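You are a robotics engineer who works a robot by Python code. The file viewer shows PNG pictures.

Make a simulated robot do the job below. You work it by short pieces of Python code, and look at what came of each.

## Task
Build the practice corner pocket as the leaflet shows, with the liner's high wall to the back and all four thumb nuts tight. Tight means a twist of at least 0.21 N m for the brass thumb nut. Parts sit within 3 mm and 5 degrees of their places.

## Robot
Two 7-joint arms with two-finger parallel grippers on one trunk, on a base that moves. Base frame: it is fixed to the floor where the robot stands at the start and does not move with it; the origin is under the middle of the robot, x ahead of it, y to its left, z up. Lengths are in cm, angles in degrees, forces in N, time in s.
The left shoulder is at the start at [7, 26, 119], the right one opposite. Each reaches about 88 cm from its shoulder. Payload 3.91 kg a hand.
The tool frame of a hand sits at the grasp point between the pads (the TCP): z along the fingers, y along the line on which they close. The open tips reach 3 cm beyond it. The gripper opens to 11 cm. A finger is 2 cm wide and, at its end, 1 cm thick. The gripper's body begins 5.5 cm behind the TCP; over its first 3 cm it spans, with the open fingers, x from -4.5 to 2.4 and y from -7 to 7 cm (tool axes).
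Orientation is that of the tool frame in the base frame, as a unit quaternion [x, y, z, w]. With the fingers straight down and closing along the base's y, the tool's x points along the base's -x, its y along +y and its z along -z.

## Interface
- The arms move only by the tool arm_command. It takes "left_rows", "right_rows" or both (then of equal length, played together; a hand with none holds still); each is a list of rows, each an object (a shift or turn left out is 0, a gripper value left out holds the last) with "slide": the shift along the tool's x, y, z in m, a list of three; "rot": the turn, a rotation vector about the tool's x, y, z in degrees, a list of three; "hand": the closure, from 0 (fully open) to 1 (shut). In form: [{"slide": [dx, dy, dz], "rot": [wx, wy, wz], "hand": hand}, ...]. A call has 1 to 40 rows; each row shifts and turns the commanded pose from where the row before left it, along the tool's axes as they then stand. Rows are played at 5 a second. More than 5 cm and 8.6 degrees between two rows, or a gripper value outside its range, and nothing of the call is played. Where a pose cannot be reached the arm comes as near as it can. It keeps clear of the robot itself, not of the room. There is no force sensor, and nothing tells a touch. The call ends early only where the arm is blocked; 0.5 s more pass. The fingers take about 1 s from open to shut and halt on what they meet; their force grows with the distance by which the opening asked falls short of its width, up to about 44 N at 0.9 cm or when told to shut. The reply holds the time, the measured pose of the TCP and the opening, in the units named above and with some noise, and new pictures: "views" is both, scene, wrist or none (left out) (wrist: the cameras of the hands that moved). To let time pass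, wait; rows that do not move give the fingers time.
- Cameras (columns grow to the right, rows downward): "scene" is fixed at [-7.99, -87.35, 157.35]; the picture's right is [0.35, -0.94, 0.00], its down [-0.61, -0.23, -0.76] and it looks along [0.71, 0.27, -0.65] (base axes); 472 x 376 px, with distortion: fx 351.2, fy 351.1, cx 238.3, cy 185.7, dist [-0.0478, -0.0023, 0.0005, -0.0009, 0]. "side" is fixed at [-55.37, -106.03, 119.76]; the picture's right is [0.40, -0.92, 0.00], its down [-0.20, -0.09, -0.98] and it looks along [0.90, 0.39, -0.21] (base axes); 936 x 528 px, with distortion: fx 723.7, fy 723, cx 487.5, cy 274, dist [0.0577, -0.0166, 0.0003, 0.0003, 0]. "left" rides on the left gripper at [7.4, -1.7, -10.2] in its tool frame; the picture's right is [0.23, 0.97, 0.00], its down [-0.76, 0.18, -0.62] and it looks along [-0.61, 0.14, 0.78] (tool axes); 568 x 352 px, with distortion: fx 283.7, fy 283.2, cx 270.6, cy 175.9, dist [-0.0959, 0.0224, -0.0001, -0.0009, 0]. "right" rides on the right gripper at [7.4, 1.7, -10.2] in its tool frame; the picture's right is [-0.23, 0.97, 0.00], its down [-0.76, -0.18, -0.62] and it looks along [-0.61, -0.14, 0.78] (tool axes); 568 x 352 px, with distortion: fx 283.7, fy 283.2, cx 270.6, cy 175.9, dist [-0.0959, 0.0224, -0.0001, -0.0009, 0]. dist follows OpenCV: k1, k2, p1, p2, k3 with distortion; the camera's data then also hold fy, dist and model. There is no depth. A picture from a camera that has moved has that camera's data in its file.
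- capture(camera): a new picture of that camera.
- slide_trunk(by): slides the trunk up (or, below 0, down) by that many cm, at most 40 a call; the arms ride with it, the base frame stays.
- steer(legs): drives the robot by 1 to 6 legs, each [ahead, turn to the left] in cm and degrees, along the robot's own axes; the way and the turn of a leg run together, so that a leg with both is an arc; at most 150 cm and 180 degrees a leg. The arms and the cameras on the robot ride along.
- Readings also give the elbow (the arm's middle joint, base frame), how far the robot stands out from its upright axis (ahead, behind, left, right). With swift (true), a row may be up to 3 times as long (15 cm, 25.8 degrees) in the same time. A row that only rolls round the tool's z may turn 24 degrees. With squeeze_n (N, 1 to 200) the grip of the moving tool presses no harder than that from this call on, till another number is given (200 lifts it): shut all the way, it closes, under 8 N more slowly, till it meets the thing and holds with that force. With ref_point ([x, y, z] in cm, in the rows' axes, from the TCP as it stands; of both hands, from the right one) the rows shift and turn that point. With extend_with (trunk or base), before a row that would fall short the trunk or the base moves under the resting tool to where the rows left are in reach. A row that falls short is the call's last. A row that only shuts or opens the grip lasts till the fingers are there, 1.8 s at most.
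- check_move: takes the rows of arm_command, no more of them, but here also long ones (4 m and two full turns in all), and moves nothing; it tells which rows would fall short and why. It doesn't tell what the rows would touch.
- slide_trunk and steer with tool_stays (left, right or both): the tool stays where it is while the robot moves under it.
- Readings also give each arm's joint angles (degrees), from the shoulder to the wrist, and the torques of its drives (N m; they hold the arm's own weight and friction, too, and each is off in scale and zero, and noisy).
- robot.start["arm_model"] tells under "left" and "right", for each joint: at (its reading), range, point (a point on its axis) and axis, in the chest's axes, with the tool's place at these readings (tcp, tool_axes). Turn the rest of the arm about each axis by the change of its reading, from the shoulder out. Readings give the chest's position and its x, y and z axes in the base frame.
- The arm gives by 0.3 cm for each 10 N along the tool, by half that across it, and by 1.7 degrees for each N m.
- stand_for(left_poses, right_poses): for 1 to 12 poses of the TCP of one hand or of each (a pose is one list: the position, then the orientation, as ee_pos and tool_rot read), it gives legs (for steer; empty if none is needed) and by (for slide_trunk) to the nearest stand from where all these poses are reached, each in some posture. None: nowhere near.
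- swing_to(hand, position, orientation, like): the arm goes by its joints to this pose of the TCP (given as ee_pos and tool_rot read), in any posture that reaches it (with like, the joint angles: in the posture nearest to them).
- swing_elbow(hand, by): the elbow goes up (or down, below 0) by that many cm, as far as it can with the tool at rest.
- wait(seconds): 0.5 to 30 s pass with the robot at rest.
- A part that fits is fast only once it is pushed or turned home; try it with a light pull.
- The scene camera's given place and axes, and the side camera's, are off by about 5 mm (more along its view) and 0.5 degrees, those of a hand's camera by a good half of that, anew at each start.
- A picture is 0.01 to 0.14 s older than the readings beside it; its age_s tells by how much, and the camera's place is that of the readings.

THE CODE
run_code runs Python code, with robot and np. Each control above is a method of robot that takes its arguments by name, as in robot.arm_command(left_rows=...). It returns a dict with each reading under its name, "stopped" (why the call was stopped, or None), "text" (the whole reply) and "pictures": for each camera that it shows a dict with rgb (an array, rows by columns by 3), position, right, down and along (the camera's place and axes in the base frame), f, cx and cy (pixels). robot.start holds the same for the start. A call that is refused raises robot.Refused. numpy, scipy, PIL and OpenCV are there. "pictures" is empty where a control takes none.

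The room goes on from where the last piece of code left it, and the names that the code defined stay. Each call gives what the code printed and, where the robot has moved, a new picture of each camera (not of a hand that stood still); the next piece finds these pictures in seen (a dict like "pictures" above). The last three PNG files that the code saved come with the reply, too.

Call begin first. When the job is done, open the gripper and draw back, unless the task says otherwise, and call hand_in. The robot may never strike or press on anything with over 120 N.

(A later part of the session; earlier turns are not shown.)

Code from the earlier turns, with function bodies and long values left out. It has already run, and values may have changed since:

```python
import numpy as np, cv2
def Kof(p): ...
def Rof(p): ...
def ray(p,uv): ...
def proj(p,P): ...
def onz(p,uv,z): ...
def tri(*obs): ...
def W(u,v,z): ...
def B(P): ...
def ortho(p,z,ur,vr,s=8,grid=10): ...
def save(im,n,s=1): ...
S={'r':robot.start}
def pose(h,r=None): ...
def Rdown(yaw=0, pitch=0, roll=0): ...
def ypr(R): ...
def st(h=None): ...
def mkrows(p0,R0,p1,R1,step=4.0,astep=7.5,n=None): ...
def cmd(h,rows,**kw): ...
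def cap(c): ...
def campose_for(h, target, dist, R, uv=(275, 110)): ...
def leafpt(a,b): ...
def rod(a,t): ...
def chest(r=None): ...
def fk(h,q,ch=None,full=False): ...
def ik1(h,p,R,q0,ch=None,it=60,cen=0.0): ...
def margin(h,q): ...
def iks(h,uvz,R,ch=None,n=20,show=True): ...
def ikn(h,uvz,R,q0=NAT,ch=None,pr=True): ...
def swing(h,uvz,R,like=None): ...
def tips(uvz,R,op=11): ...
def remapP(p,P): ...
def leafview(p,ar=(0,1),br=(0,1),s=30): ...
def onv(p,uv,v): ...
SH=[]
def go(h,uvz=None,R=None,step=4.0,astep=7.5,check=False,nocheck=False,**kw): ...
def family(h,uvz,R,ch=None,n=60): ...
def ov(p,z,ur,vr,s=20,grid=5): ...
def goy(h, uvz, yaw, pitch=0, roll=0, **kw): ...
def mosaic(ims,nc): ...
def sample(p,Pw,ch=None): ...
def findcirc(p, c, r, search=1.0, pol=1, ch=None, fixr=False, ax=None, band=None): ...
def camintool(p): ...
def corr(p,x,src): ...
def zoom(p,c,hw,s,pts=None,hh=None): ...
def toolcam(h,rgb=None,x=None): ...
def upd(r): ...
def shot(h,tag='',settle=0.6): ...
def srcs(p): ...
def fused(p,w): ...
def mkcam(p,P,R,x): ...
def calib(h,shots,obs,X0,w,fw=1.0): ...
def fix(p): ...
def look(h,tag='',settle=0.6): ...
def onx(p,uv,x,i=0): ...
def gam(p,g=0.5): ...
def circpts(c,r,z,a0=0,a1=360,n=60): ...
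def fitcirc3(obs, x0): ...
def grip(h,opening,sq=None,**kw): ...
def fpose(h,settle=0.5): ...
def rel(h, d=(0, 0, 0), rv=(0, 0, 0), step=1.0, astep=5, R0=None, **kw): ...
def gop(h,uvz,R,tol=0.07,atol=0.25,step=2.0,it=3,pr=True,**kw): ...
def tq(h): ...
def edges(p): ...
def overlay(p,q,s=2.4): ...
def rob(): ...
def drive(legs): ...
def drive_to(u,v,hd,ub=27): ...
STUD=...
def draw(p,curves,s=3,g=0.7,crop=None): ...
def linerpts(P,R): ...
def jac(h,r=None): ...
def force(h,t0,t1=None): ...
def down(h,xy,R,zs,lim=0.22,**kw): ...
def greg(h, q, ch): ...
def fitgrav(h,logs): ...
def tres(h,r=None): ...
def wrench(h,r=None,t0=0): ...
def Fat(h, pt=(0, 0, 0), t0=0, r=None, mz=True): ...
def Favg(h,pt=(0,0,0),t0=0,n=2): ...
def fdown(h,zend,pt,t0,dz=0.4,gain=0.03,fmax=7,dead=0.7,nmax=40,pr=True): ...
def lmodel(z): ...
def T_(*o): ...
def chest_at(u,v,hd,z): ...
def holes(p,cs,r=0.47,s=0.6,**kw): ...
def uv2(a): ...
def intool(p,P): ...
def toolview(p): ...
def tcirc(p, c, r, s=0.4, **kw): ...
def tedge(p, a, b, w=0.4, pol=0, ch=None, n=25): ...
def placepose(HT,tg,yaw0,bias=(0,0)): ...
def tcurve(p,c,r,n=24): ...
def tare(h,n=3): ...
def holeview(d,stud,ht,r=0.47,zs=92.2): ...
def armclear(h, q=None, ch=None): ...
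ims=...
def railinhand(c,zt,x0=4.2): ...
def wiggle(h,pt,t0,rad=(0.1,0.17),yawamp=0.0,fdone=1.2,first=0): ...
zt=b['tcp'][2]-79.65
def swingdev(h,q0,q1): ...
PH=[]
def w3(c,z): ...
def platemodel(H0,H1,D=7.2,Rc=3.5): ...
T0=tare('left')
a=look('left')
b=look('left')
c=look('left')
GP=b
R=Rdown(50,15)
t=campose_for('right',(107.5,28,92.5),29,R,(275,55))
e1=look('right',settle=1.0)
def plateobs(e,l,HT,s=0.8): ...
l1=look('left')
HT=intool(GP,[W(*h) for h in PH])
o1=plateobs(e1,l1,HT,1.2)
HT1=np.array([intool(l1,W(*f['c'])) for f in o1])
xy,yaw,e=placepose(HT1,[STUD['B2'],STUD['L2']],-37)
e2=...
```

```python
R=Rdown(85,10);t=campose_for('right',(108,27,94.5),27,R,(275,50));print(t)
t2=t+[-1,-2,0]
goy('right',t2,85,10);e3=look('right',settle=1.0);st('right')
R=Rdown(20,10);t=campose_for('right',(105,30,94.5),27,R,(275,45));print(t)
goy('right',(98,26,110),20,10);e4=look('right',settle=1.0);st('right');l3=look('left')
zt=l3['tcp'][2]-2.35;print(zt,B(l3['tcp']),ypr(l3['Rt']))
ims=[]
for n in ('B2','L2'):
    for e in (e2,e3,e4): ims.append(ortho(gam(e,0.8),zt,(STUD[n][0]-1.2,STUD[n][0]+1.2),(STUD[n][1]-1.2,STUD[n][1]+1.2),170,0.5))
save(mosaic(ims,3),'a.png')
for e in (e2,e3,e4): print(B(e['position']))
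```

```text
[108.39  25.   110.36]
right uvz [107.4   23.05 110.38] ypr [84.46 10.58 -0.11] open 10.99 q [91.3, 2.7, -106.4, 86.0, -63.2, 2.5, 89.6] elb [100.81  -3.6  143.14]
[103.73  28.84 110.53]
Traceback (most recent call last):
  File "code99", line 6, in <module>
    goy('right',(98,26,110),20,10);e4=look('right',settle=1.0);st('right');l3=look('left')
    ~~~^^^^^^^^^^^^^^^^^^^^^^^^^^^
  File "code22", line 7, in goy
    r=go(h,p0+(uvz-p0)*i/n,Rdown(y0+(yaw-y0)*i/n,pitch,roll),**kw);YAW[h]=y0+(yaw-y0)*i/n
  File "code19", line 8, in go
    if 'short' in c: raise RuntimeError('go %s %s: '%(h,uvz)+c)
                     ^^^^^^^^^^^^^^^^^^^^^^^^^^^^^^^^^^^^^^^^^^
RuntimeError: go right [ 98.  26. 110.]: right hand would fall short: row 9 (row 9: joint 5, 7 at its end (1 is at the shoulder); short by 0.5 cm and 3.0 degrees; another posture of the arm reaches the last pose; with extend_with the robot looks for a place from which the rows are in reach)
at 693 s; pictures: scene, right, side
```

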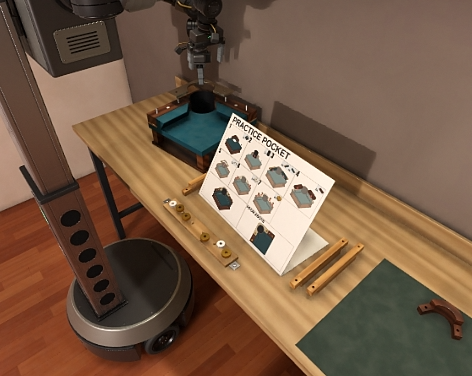

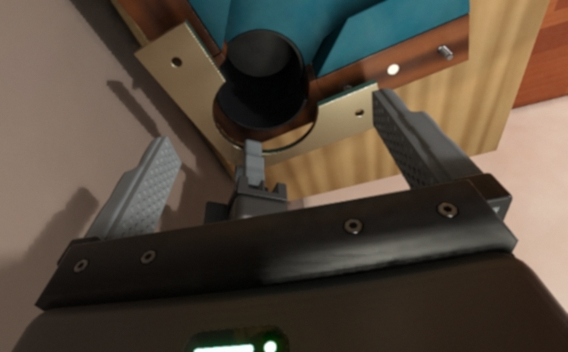

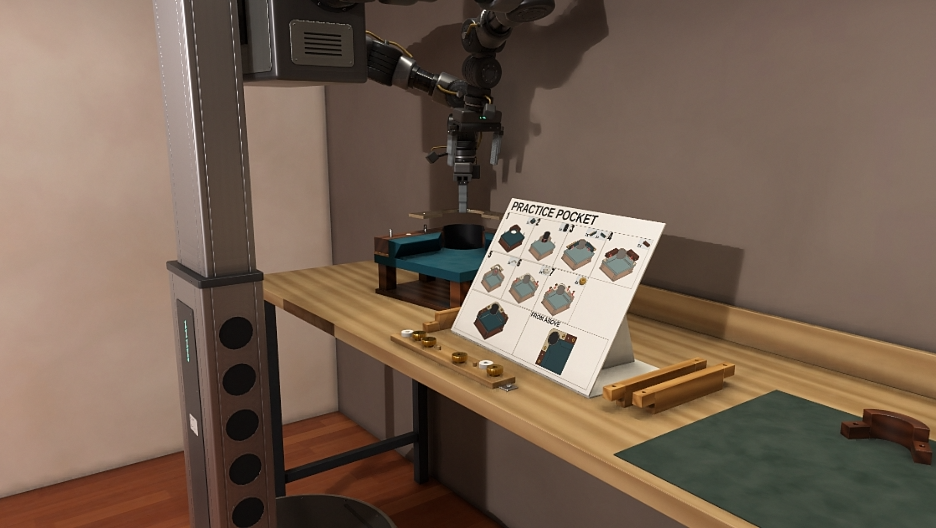

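```python
l3=look('left');zt=l3['tcp'][2]-2.35;print(zt,B(l3['tcp']),ypr(l3['Rt']))
ims=[]
for n in ('B2','L2'):
    for e in (e2,e3): ims.append(ortho(gam(e,0.8),zt,(STUD[n][0]-1.2,STUD[n][0]+1.2),(STUD[n][1]-1.2,STUD[n][1]+1.2),170,0.5))
im=mosaic(ims,2)
for i in range(2):
    for j in range(2): cv2.circle(im,(204+408*i,204+408*j),int(0.47*170),(255,0,0),1)
save(im,'a.png')
for e in (e2,e3): print(B(e['position']))
```

```text
94.61737779935042 [114.36  37.27  96.97] [-37.58  -0.09   0.08]
[ 97.03  17.67 117.73]
[104.78  14.31 119.31]
at 693 s; pictures: scene, side, a.png
```

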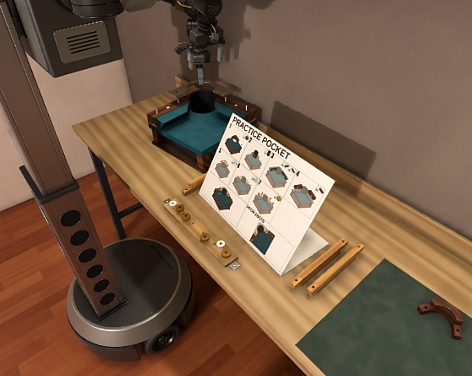

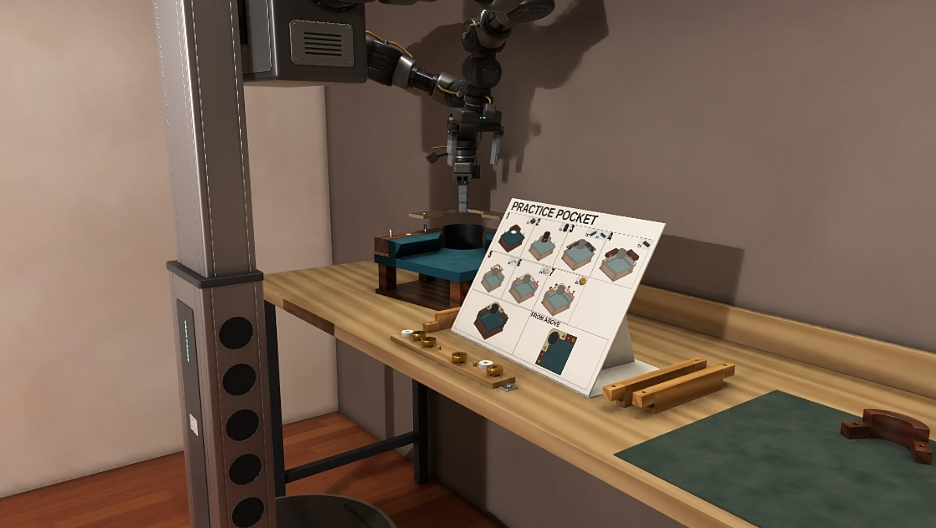

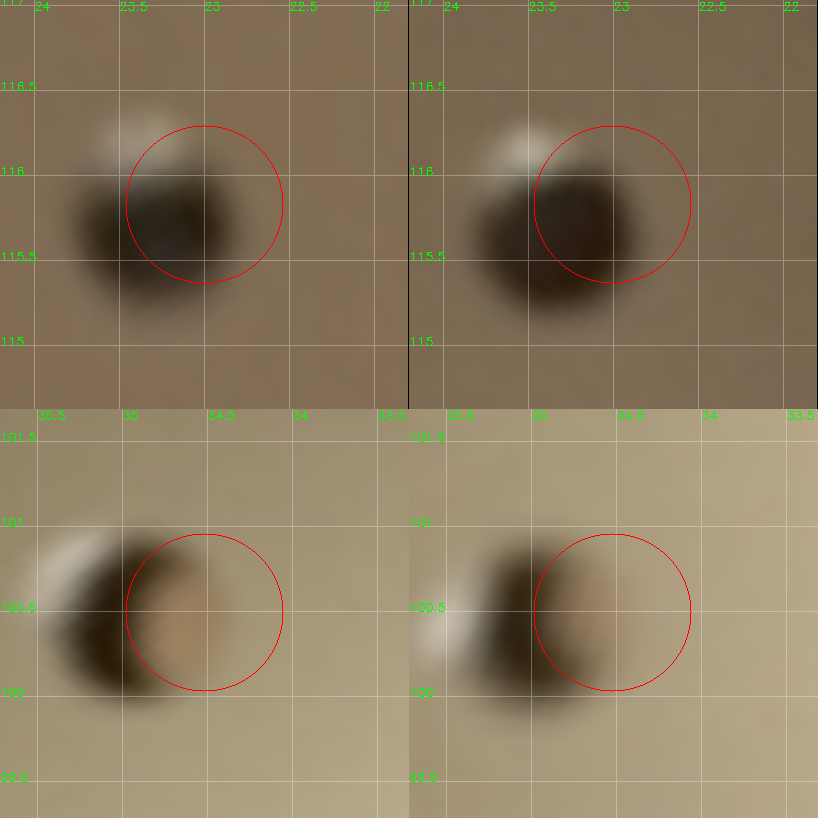

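```python
rel('left',(0.07,-0.33,-1.5),(0,0,0.27),step=0.6)
def platecheck():
    l=look('left');e=look('right',settle=0);zt=l['tcp'][2]-2.35;print(zt,B(l['tcp']),ypr(l['Rt']))
    im=mosaic([ortho(gam(e,0.8),zt,(STUD[n][0]-1.2,STUD[n][0]+1.2),(STUD[n][1]-1.2,STUD[n][1]+1.2),170,0.5) for n in('B2','L2')],2)
    for i in range(2): cv2.circle(im,(204+408*i,204),int(0.47*170),(255,0,0),1)
    save(im,'a.png');return e
e=platecheck();T0=tare('left')
```

```text
93.01256559005165 [114.45  36.98  95.36] [-37.12   0.38  -0.11]
at 696 s; pictures: scene, left, side, a.png
```

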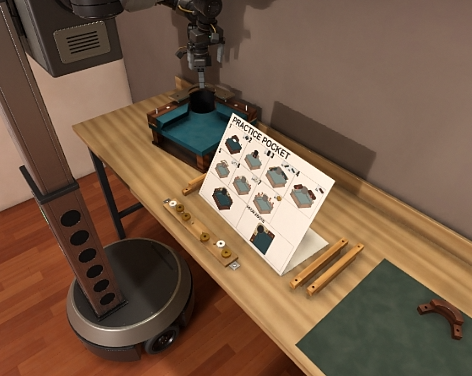

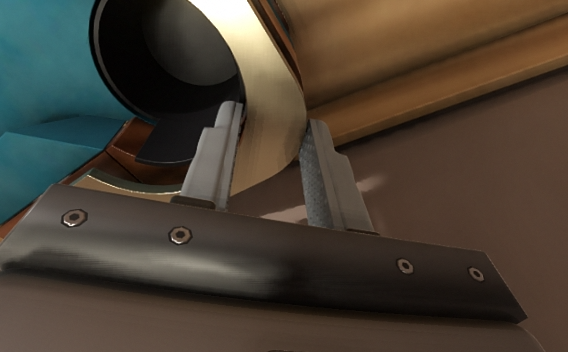

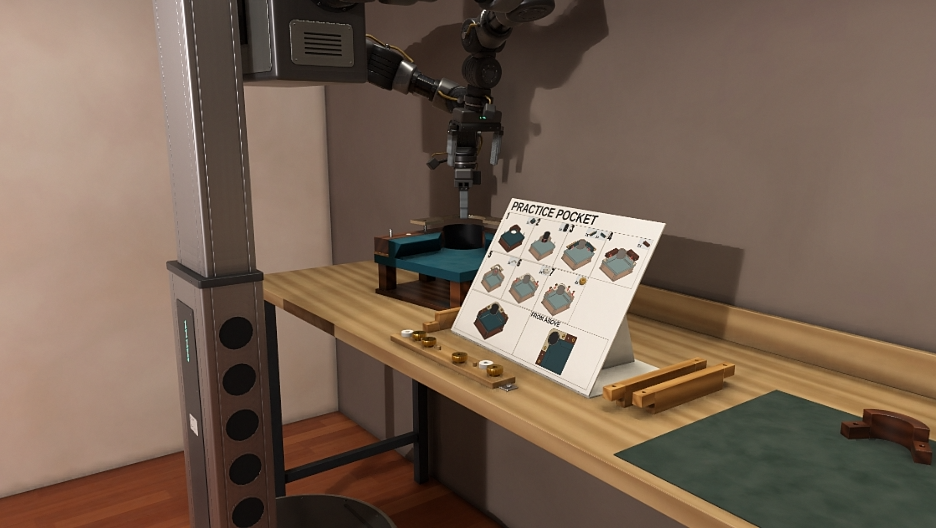

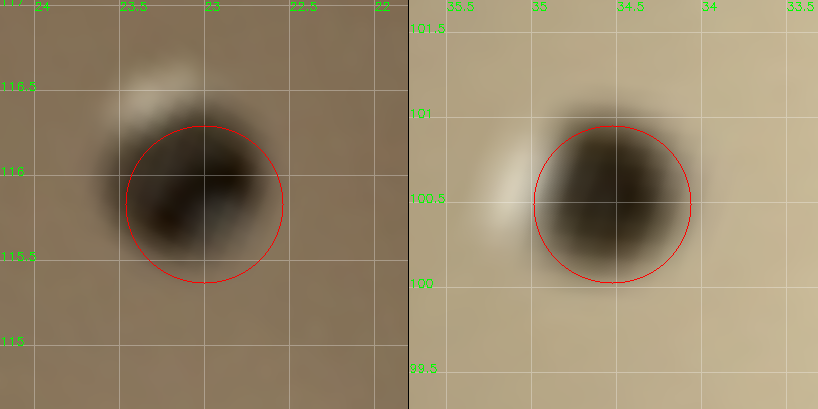

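```python
rel('left',(-0.06,-0.1,0),(0,0,-0.2));pt=(0,-10.5,3)
res_=fdown('left',94.3,pt,T0,dz=0.2,fmax=2.0,dead=0.5,gain=0.04);print(res_)
e=platecheck();save(overlay(l3,fix(SH[-2]),3)[:660,60:1320],'b.png')
```

```text
[114.45  36.87  95.52] [-37.17   0.22  -0.13] F [0.01 0.01 0.03 0.01]
[114.46  36.89  95.2 ] [-37.08   0.41  -0.  ] F [ 0.2  -0.03  0.03 -0.02]
[114.43  36.9   95.1 ] [-37.08   0.44  -0.26] F [ 0.09 -0.05  0.95 -0.06]
[114.39  36.88  94.95] [-37.01   0.4   -0.83] F [ 0.58  1.26  5.22 -0.01]
contact
92.61488270180999 [114.32  36.9   94.96] [-37.11   0.43  -0.8 ]
at 702 s; pictures: scene, left, side, a.png, b.png
```

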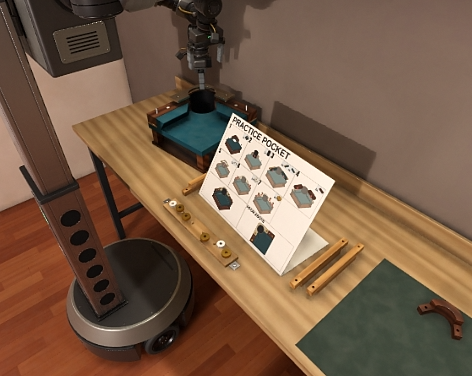

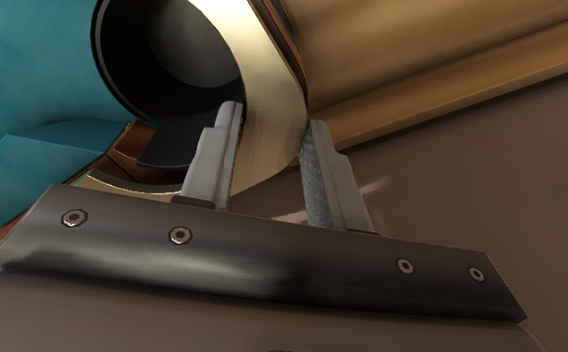

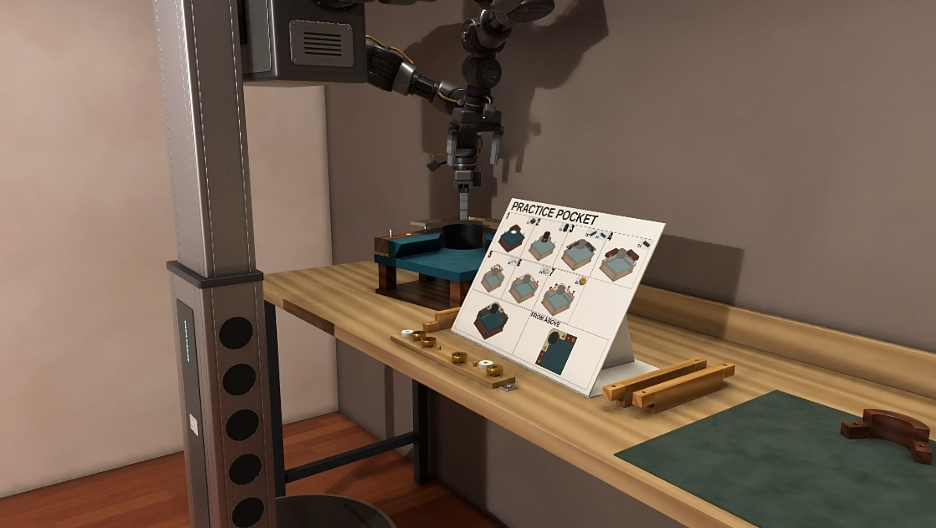

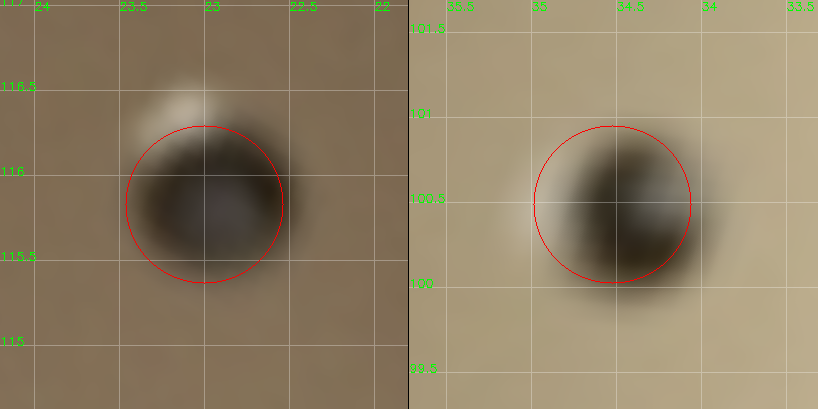

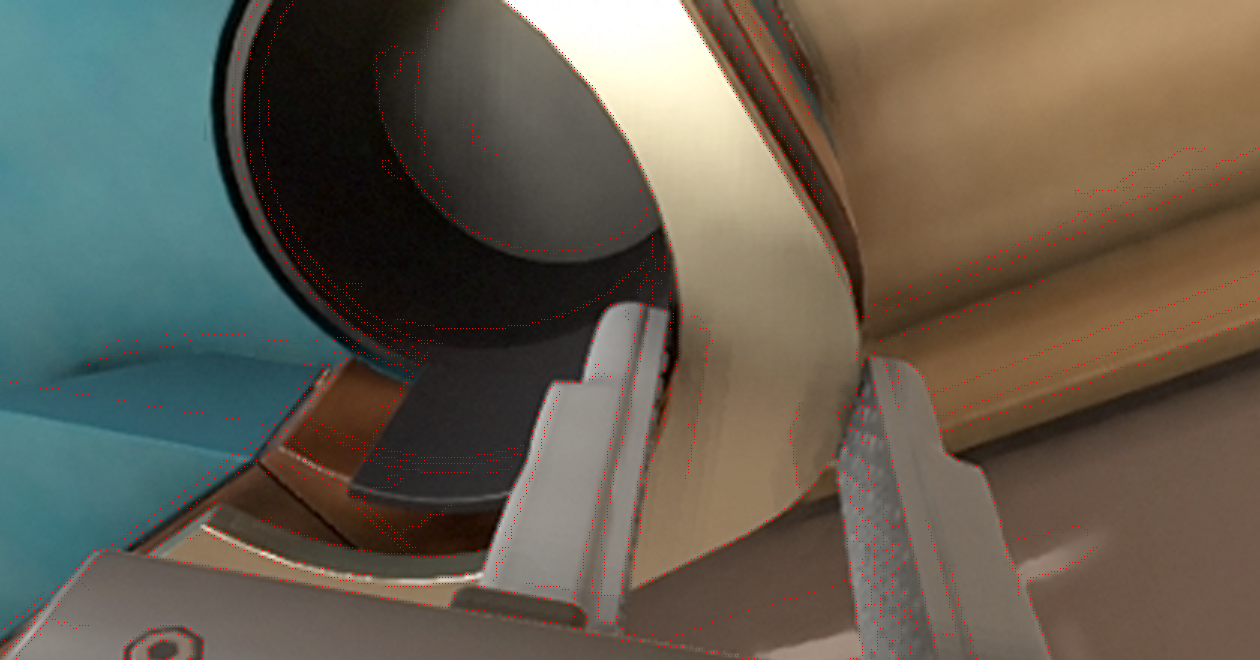

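```python
rel('left',(0,0,0.4));rel('left',(0.07,0.16,0),(0,0,-0.3))
res_=fdown('left',94.3,pt,T0,dz=0.15,fmax=2.0,dead=0.5,gain=0.04);print(res_)
e=platecheck()
```

```text
[114.48  36.91  95.18] [-37.59   0.35   0.09] F [-0.05 -0.15 -0.31 -0.01]
[114.61  37.01  95.07] [-37.59   0.16  -0.03] F [ 0.13  0.22 -0.03  0.02]
[114.52  37.    94.95] [-37.58   0.51  -0.35] F [0.65 1.95 2.64 0.1 ]
contact
92.66274084695023 [114.52  37.04  95.01] [-37.63   0.52  -0.31]
at 707 s; pictures: scene, side, a.png
```

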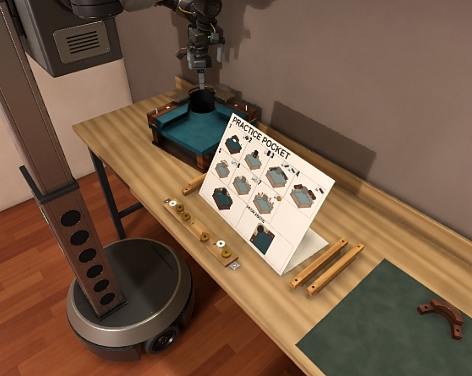

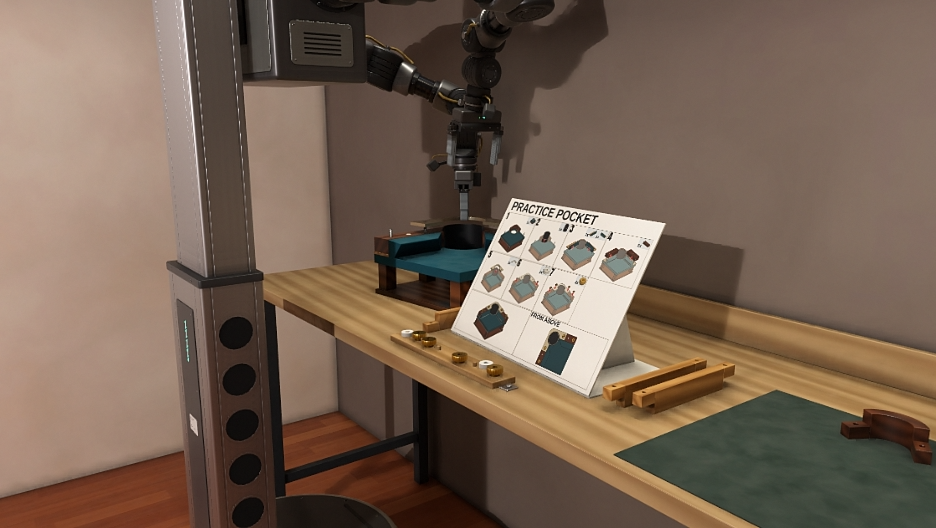

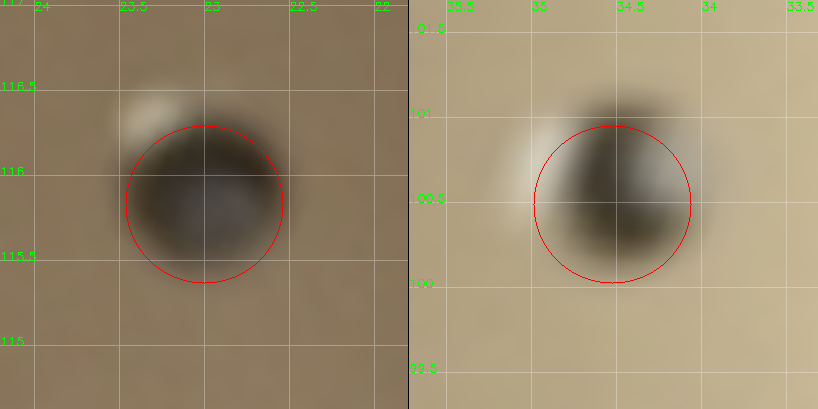

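```python
rel('left',(0.04,0.14,0))
res_=fdown('left',94.3,pt,T0,dz=0.15,fmax=3.0,dead=0.5,gain=0.05);print(res_)
e=platecheck()
```

```text
[114.57  37.3   94.91] [-37.33   0.16  -0.03] F [ 0.47 -1.34  0.07  0.07]
[114.61  37.21  94.72] [-37.49   0.16  -0.03] F [ 0.05 -0.08  0.79  0.06]
[114.61  37.14  94.66] [-37.49   0.16  -0.03] F [-0.5  -0.43 -0.27  0.06]
[114.59  37.17  94.51] [-37.49   0.16  -0.03] F [ 0.02 -0.08 -0.21  0.  ]
[114.5   37.12  94.43] [-37.49   0.16  -0.03] F [-0.13 -0.06 -0.15  0.01]
[114.58  37.17  94.3 ] [-37.49   0.16  -0.03] F [-0.06 -0.42 -0.4   0.02]
end
91.94275309566703 [114.54  37.2   94.29] [-37.54   0.12   0.04]
at 715 s; pictures: scene, left, side, a.png
```

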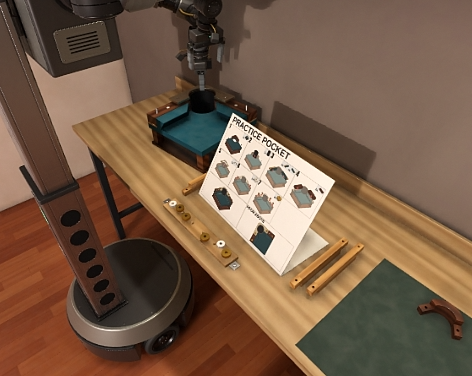

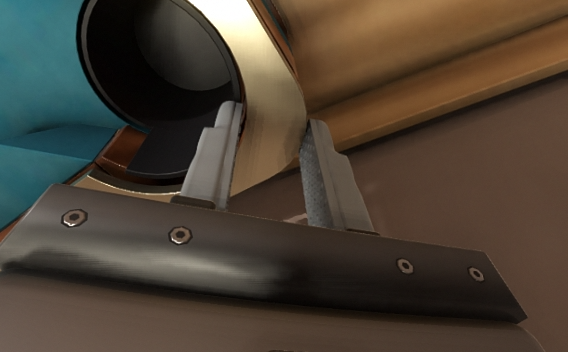

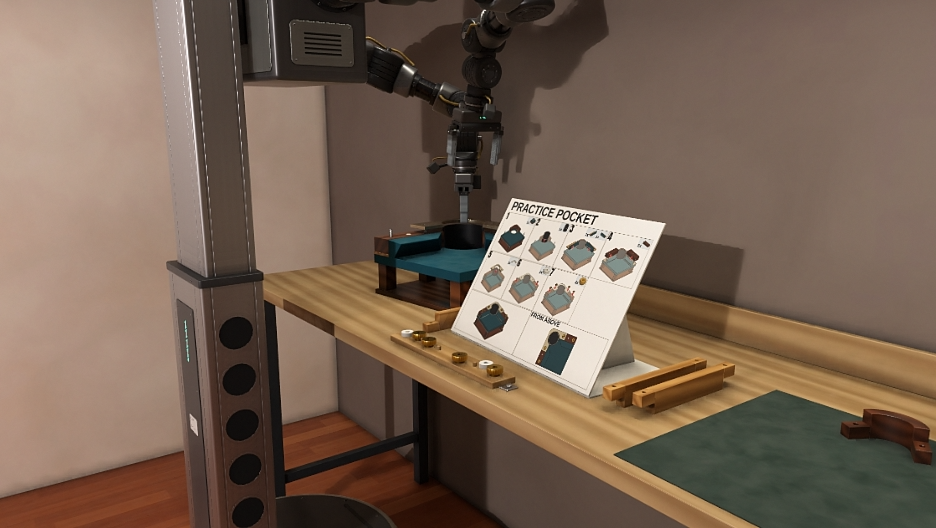

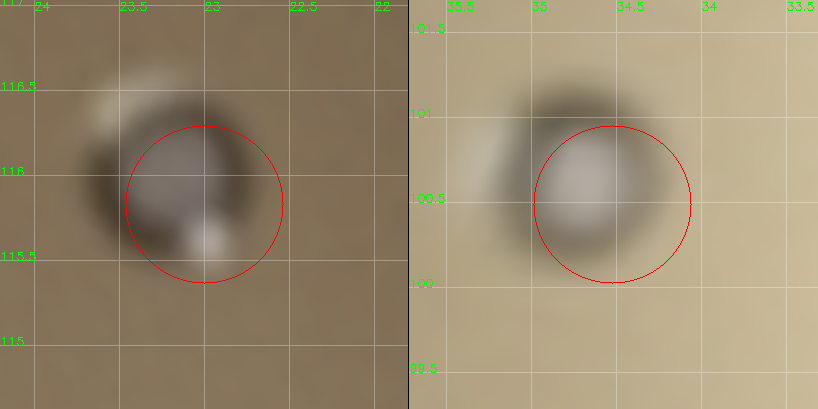

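```python
res_=fdown('left',92.9,pt,T0,dz=0.15,fmax=2.0,dead=0.5,gain=0.04);print(res_);print(wrench('left',t0=T0))
l=look('left');save(zoom(gam(l,0.6),(230,110),140,4,hh=110),'a.png')
```

```text
[114.58  37.17  94.3 ] [-37.49   0.16  -0.03] F [-0.04 -0.32 -0.12  0.01]
[114.51  37.09  94.13] [-37.49   0.16  -0.03] F [-0.08 -0.12 -0.33  0.02]
[114.64  37.16  93.99] [-37.49   0.16  -0.03] F [ 0.07  0.04 -0.07 -0.02]
[114.66  37.14  94.04] [-37.49   0.16  -0.03] F [1.29 1.97 2.34 0.02]
contact
(array([2.67, 0.53, 2.12]), array([0.27, 0.48, 0.01]))
at 719 s; pictures: scene, side, a.png
```

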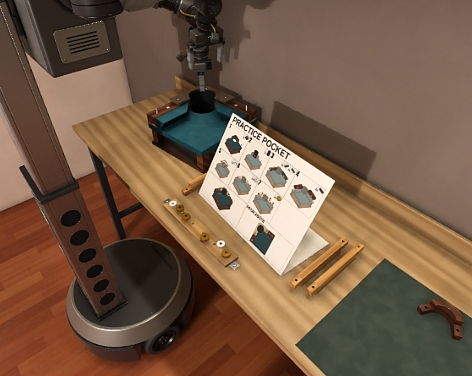

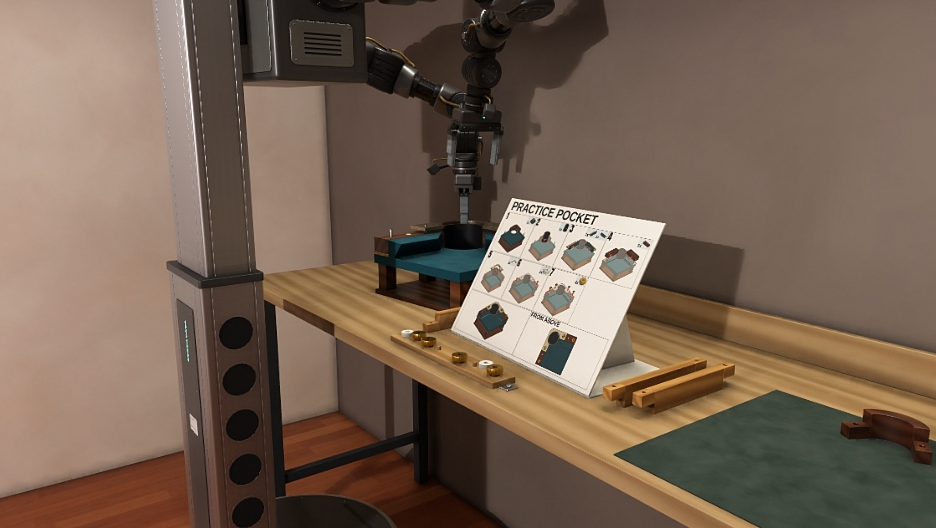

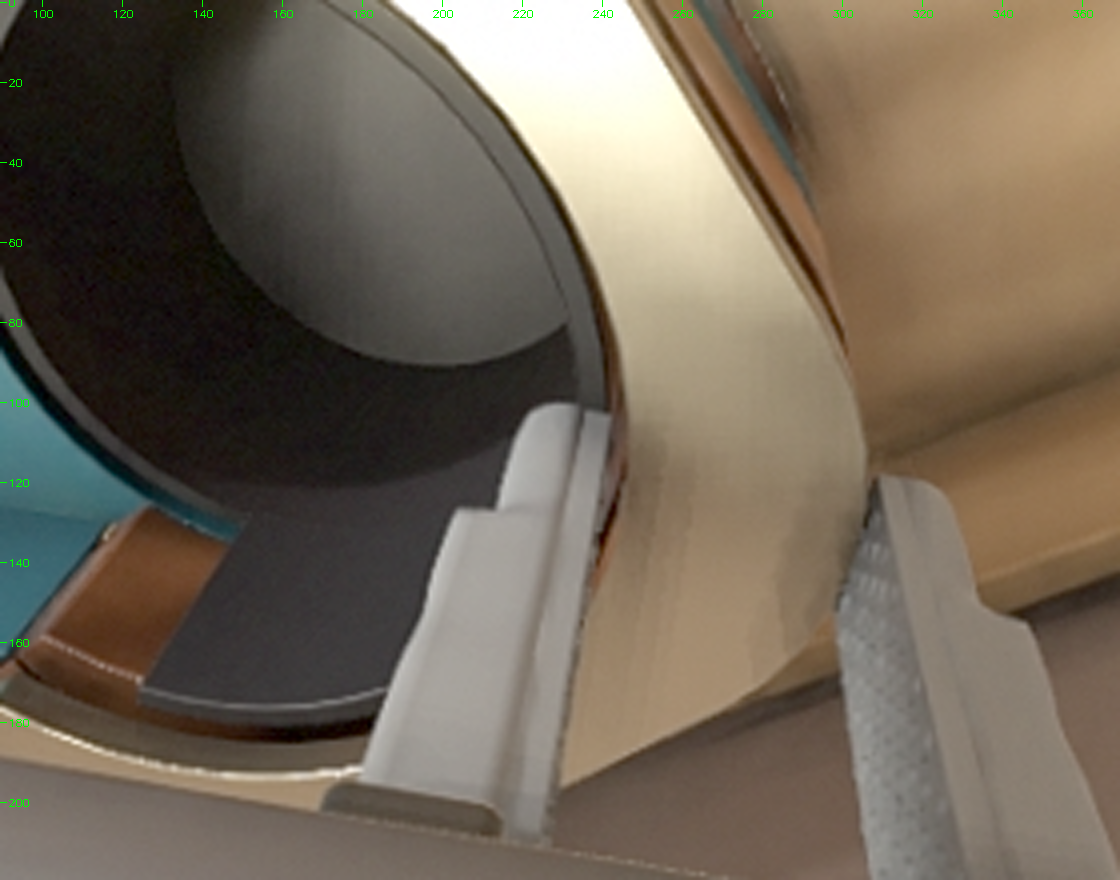

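```python
rel('left',(0,0,0.15));print(grip('left',4.6));upd(robot.wait(seconds=0.5));l=look('left')
rel('left',(0,0,4),step=1.5);goy('left',(110,50,104),-60);e=look('right')
save(zoom(gam(l,0.6),(230,110),140,4,hh=110),'a.png')
save(zoom(gam(e,0.7),(290,80),170,4,hh=80),'b.png')
save(zoom(gam(cap('side'),0.7),(440,240),75,9,hh=40),'c.png')
```

```text
4.59
at 724 s; pictures: scene, left, side, a.png, b.png, c.png
```

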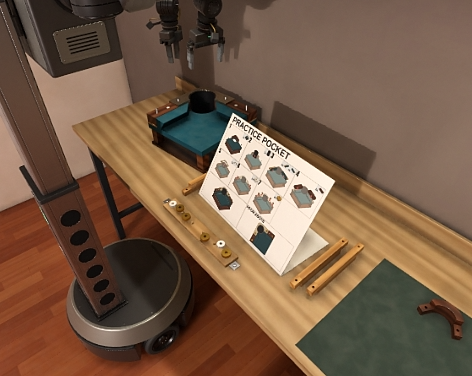

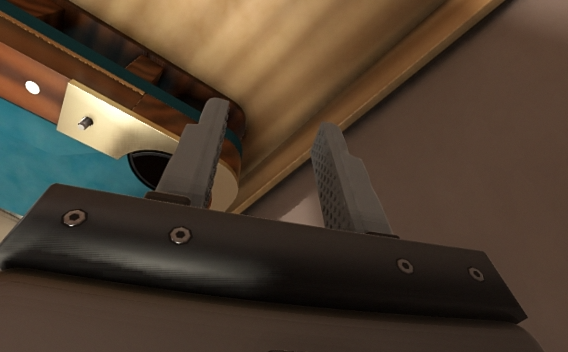

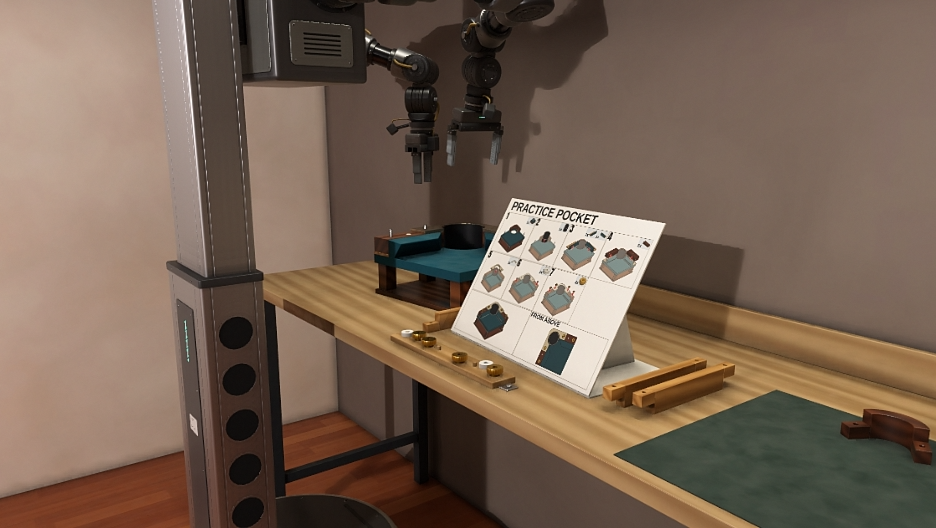

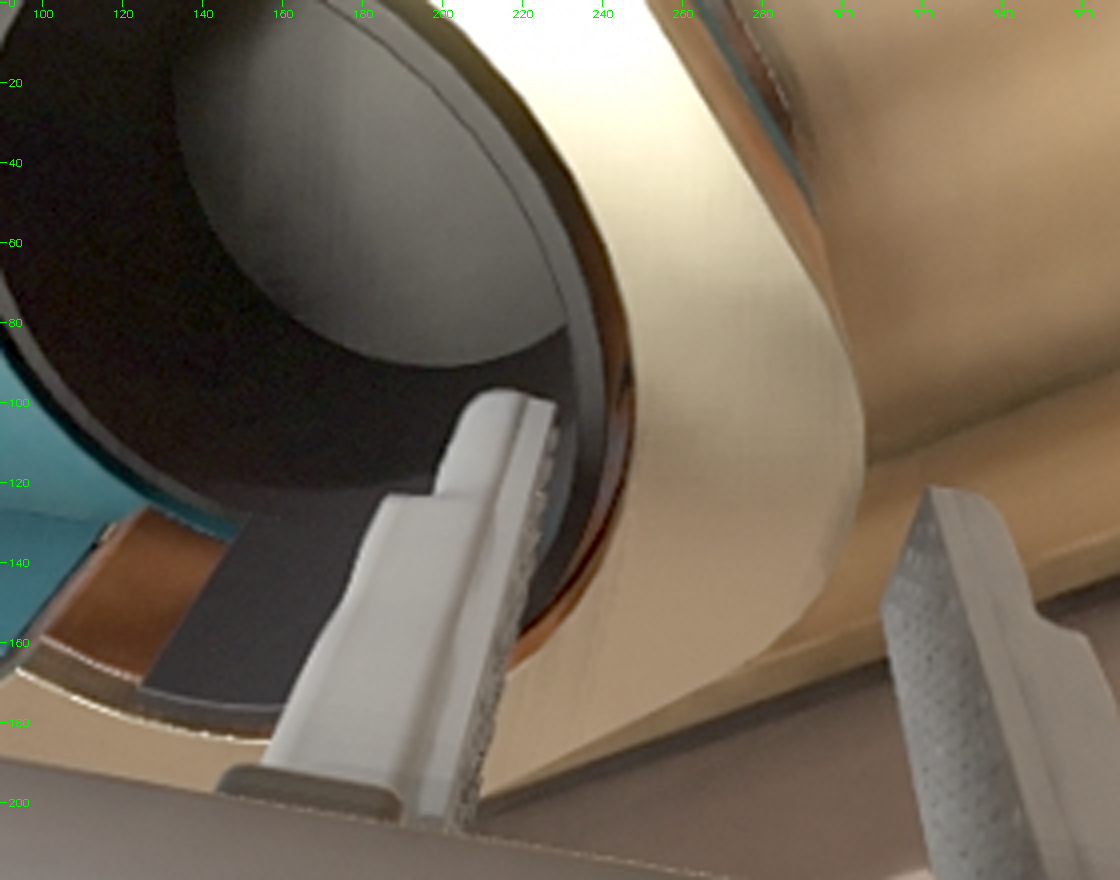

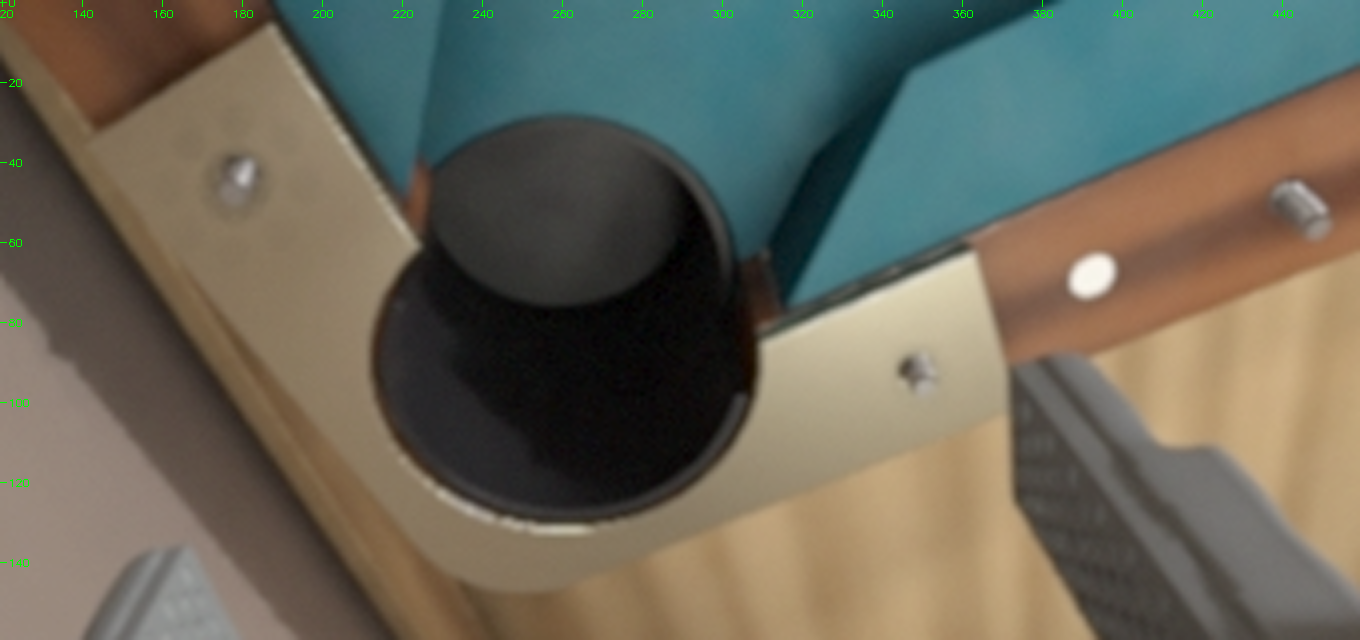

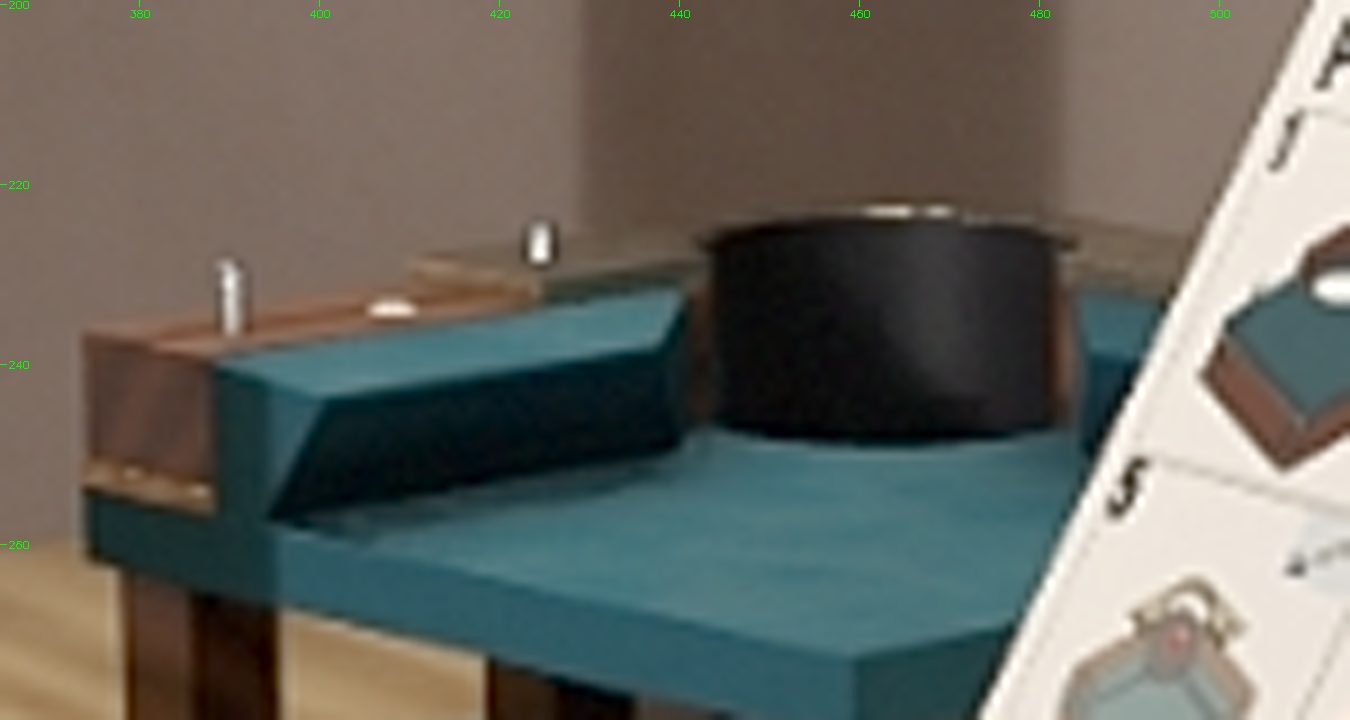

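```python
goy('right',(98,8,112),120,0)
print(grip('left',11))
goy('left',(102,56,102),-82,20)
for pitch,z in ((55,93),(45,93)):
    try: goy('left',(99.5,48,z),-82,pitch);break
    except RuntimeError as ex: print(ex)
st('left');a=look('left');print(B(a['position']))
save(cv2.rotate(zoom(gam(a,0.7),(280,100),140,5,hh=100),cv2.ROTATE_180),'a.png')
```

```text
10.98
left uvz [99.46 48.21 92.75] ypr [-81.7   54.63  -0.6 ] open 10.98 q [49.9, 55.0, -98.3, 86.4, -16.5, 27.3, 35.4] elb [ 80.45  76.13 126.5 ]
[96.01 59.89 92.91]
at 731 s; pictures: scene, right, left, side, a.png
```

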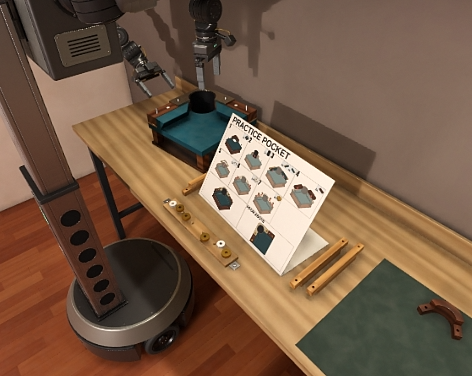

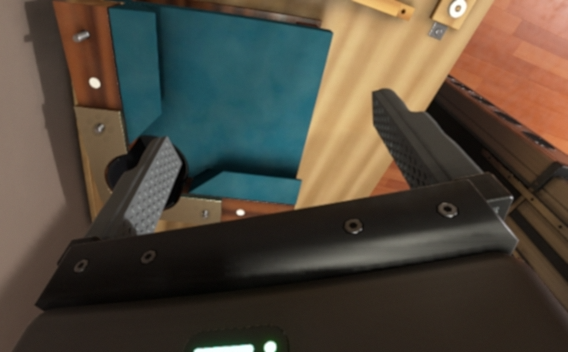

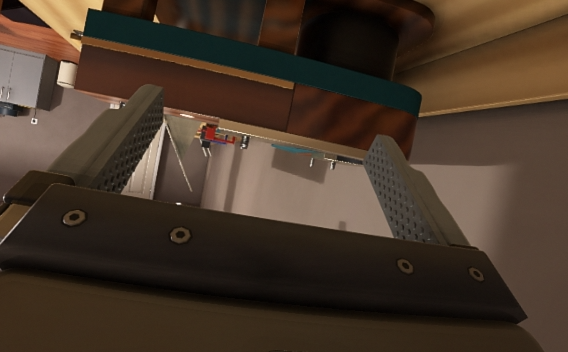

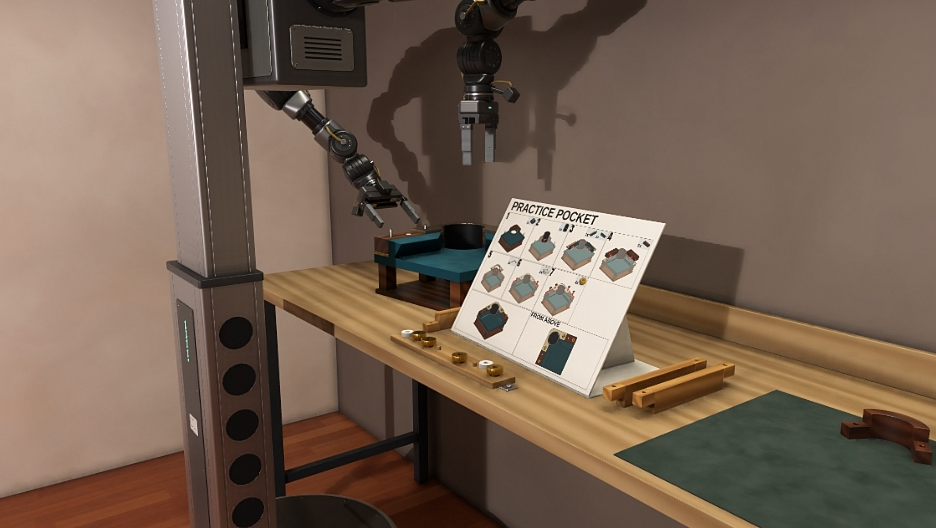

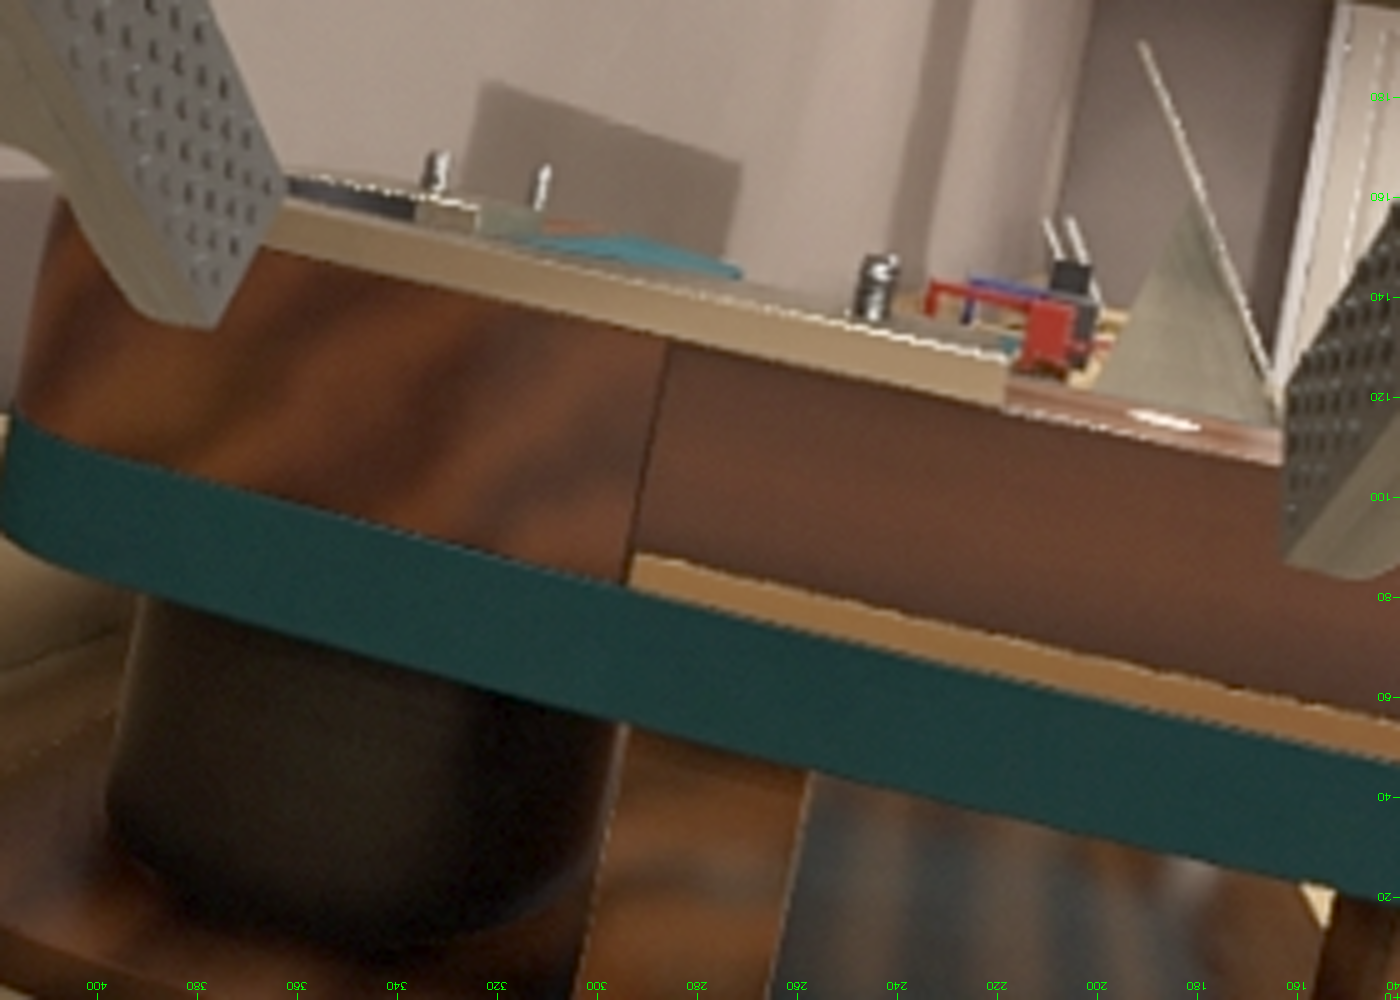

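```python
goy('left',(100,56,102),-82,20);goy('left',(92,66,114),-130,0)
drive([[0,19.5]]);st()
goy('right',(96,20,102),180)
drive([[-22,0]]);st()
q=S['r']['right_joint angles']
for t,yaw in [((73,-4,97),90),((72,-8,90),90),((72,-2,80.5),90),((72,-30,80.5),90),((72,-30,90),90),((72,-30,80.5),0),((72,-2,80.5),0)]:
    q1,e=ikn('right',t,Rdown(yaw),q)
```

```text
robot (array([55.74, 21.  ]), np.float64(19.653538957828292))
left uvz [ 74.85  75.53 113.79] ypr [-110.76    0.33    0.24] open 10.98 q [101.4, 73.7, -111.0, 126.6, -79.7, -3.2, 11.5] elb [ 54.22  85.86 144.71]
right uvz [ 99.92  22.93 111.77] ypr [139.36  -0.29   0.22] open 10.99 q [98.8, 17.2, -113.7, 119.9, -67.9, -2.8, 70.7] elb [108.51   3.3  147.92]
robot uv [55.72 21.04] head 19.6 chest 143.31 t 737.9 [49.7, 28.4, 68.9, 41.7]
robot (array([35.24, 13.71]), np.float64(19.229664254985064))
left uvz [ 54.76  68.13 113.68] ypr [-111.38    0.29    0.14] open 10.98 q [101.4, 73.7, -111.0, 126.6, -79.7, -3.2, 11.5] elb [ 34.07  78.5  144.58]
right uvz [ 75.24  12.28 102.46] ypr [179.45   0.05   0.25] open 10.99 q [87.3, 16.5, -122.0, 121.0, -62.5, -18.3, 30.4] elb [ 87.88  -3.95 139.75]
robot uv [35.1  13.92] head 19.3 chest 143.22 t 742.7 [51.0, 28.4, 68.9, 41.6]
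right [  66.   47. -111.  129.  -68.  -36.   97.] e0.01 m15 elb [ 82.55 -24.6  131.04]
right [ 43.  55. -93. 118. -61. -42.  72.] e0.01 m23 elb [ 75.48 -30.56 125.17]
right [ 29.  41. -80.  97. -54. -46.  55.] e0.00 m30 elb [ 72.01 -24.91 116.67]
right [  8.  69. -71.  89. -27. -19.  22.] e0.00 m55 elb [ 64.67 -39.93 127.38]
right [ 12.  82. -72. 107. -32. -22.  30.] e0.00 m37 elb [ 65.07 -42.69 135.54]
right [  2.  68. -62.  89. -29. -20. 109.] e0.00 m55 elb [ 63.45 -40.17 126.8 ]
right [  9.  35. -46.  95. -65. -56. 129.] e0.00 m19 elb [ 63.68 -25.18 111.81]
at 743 s; pictures: scene, right, left, side
```

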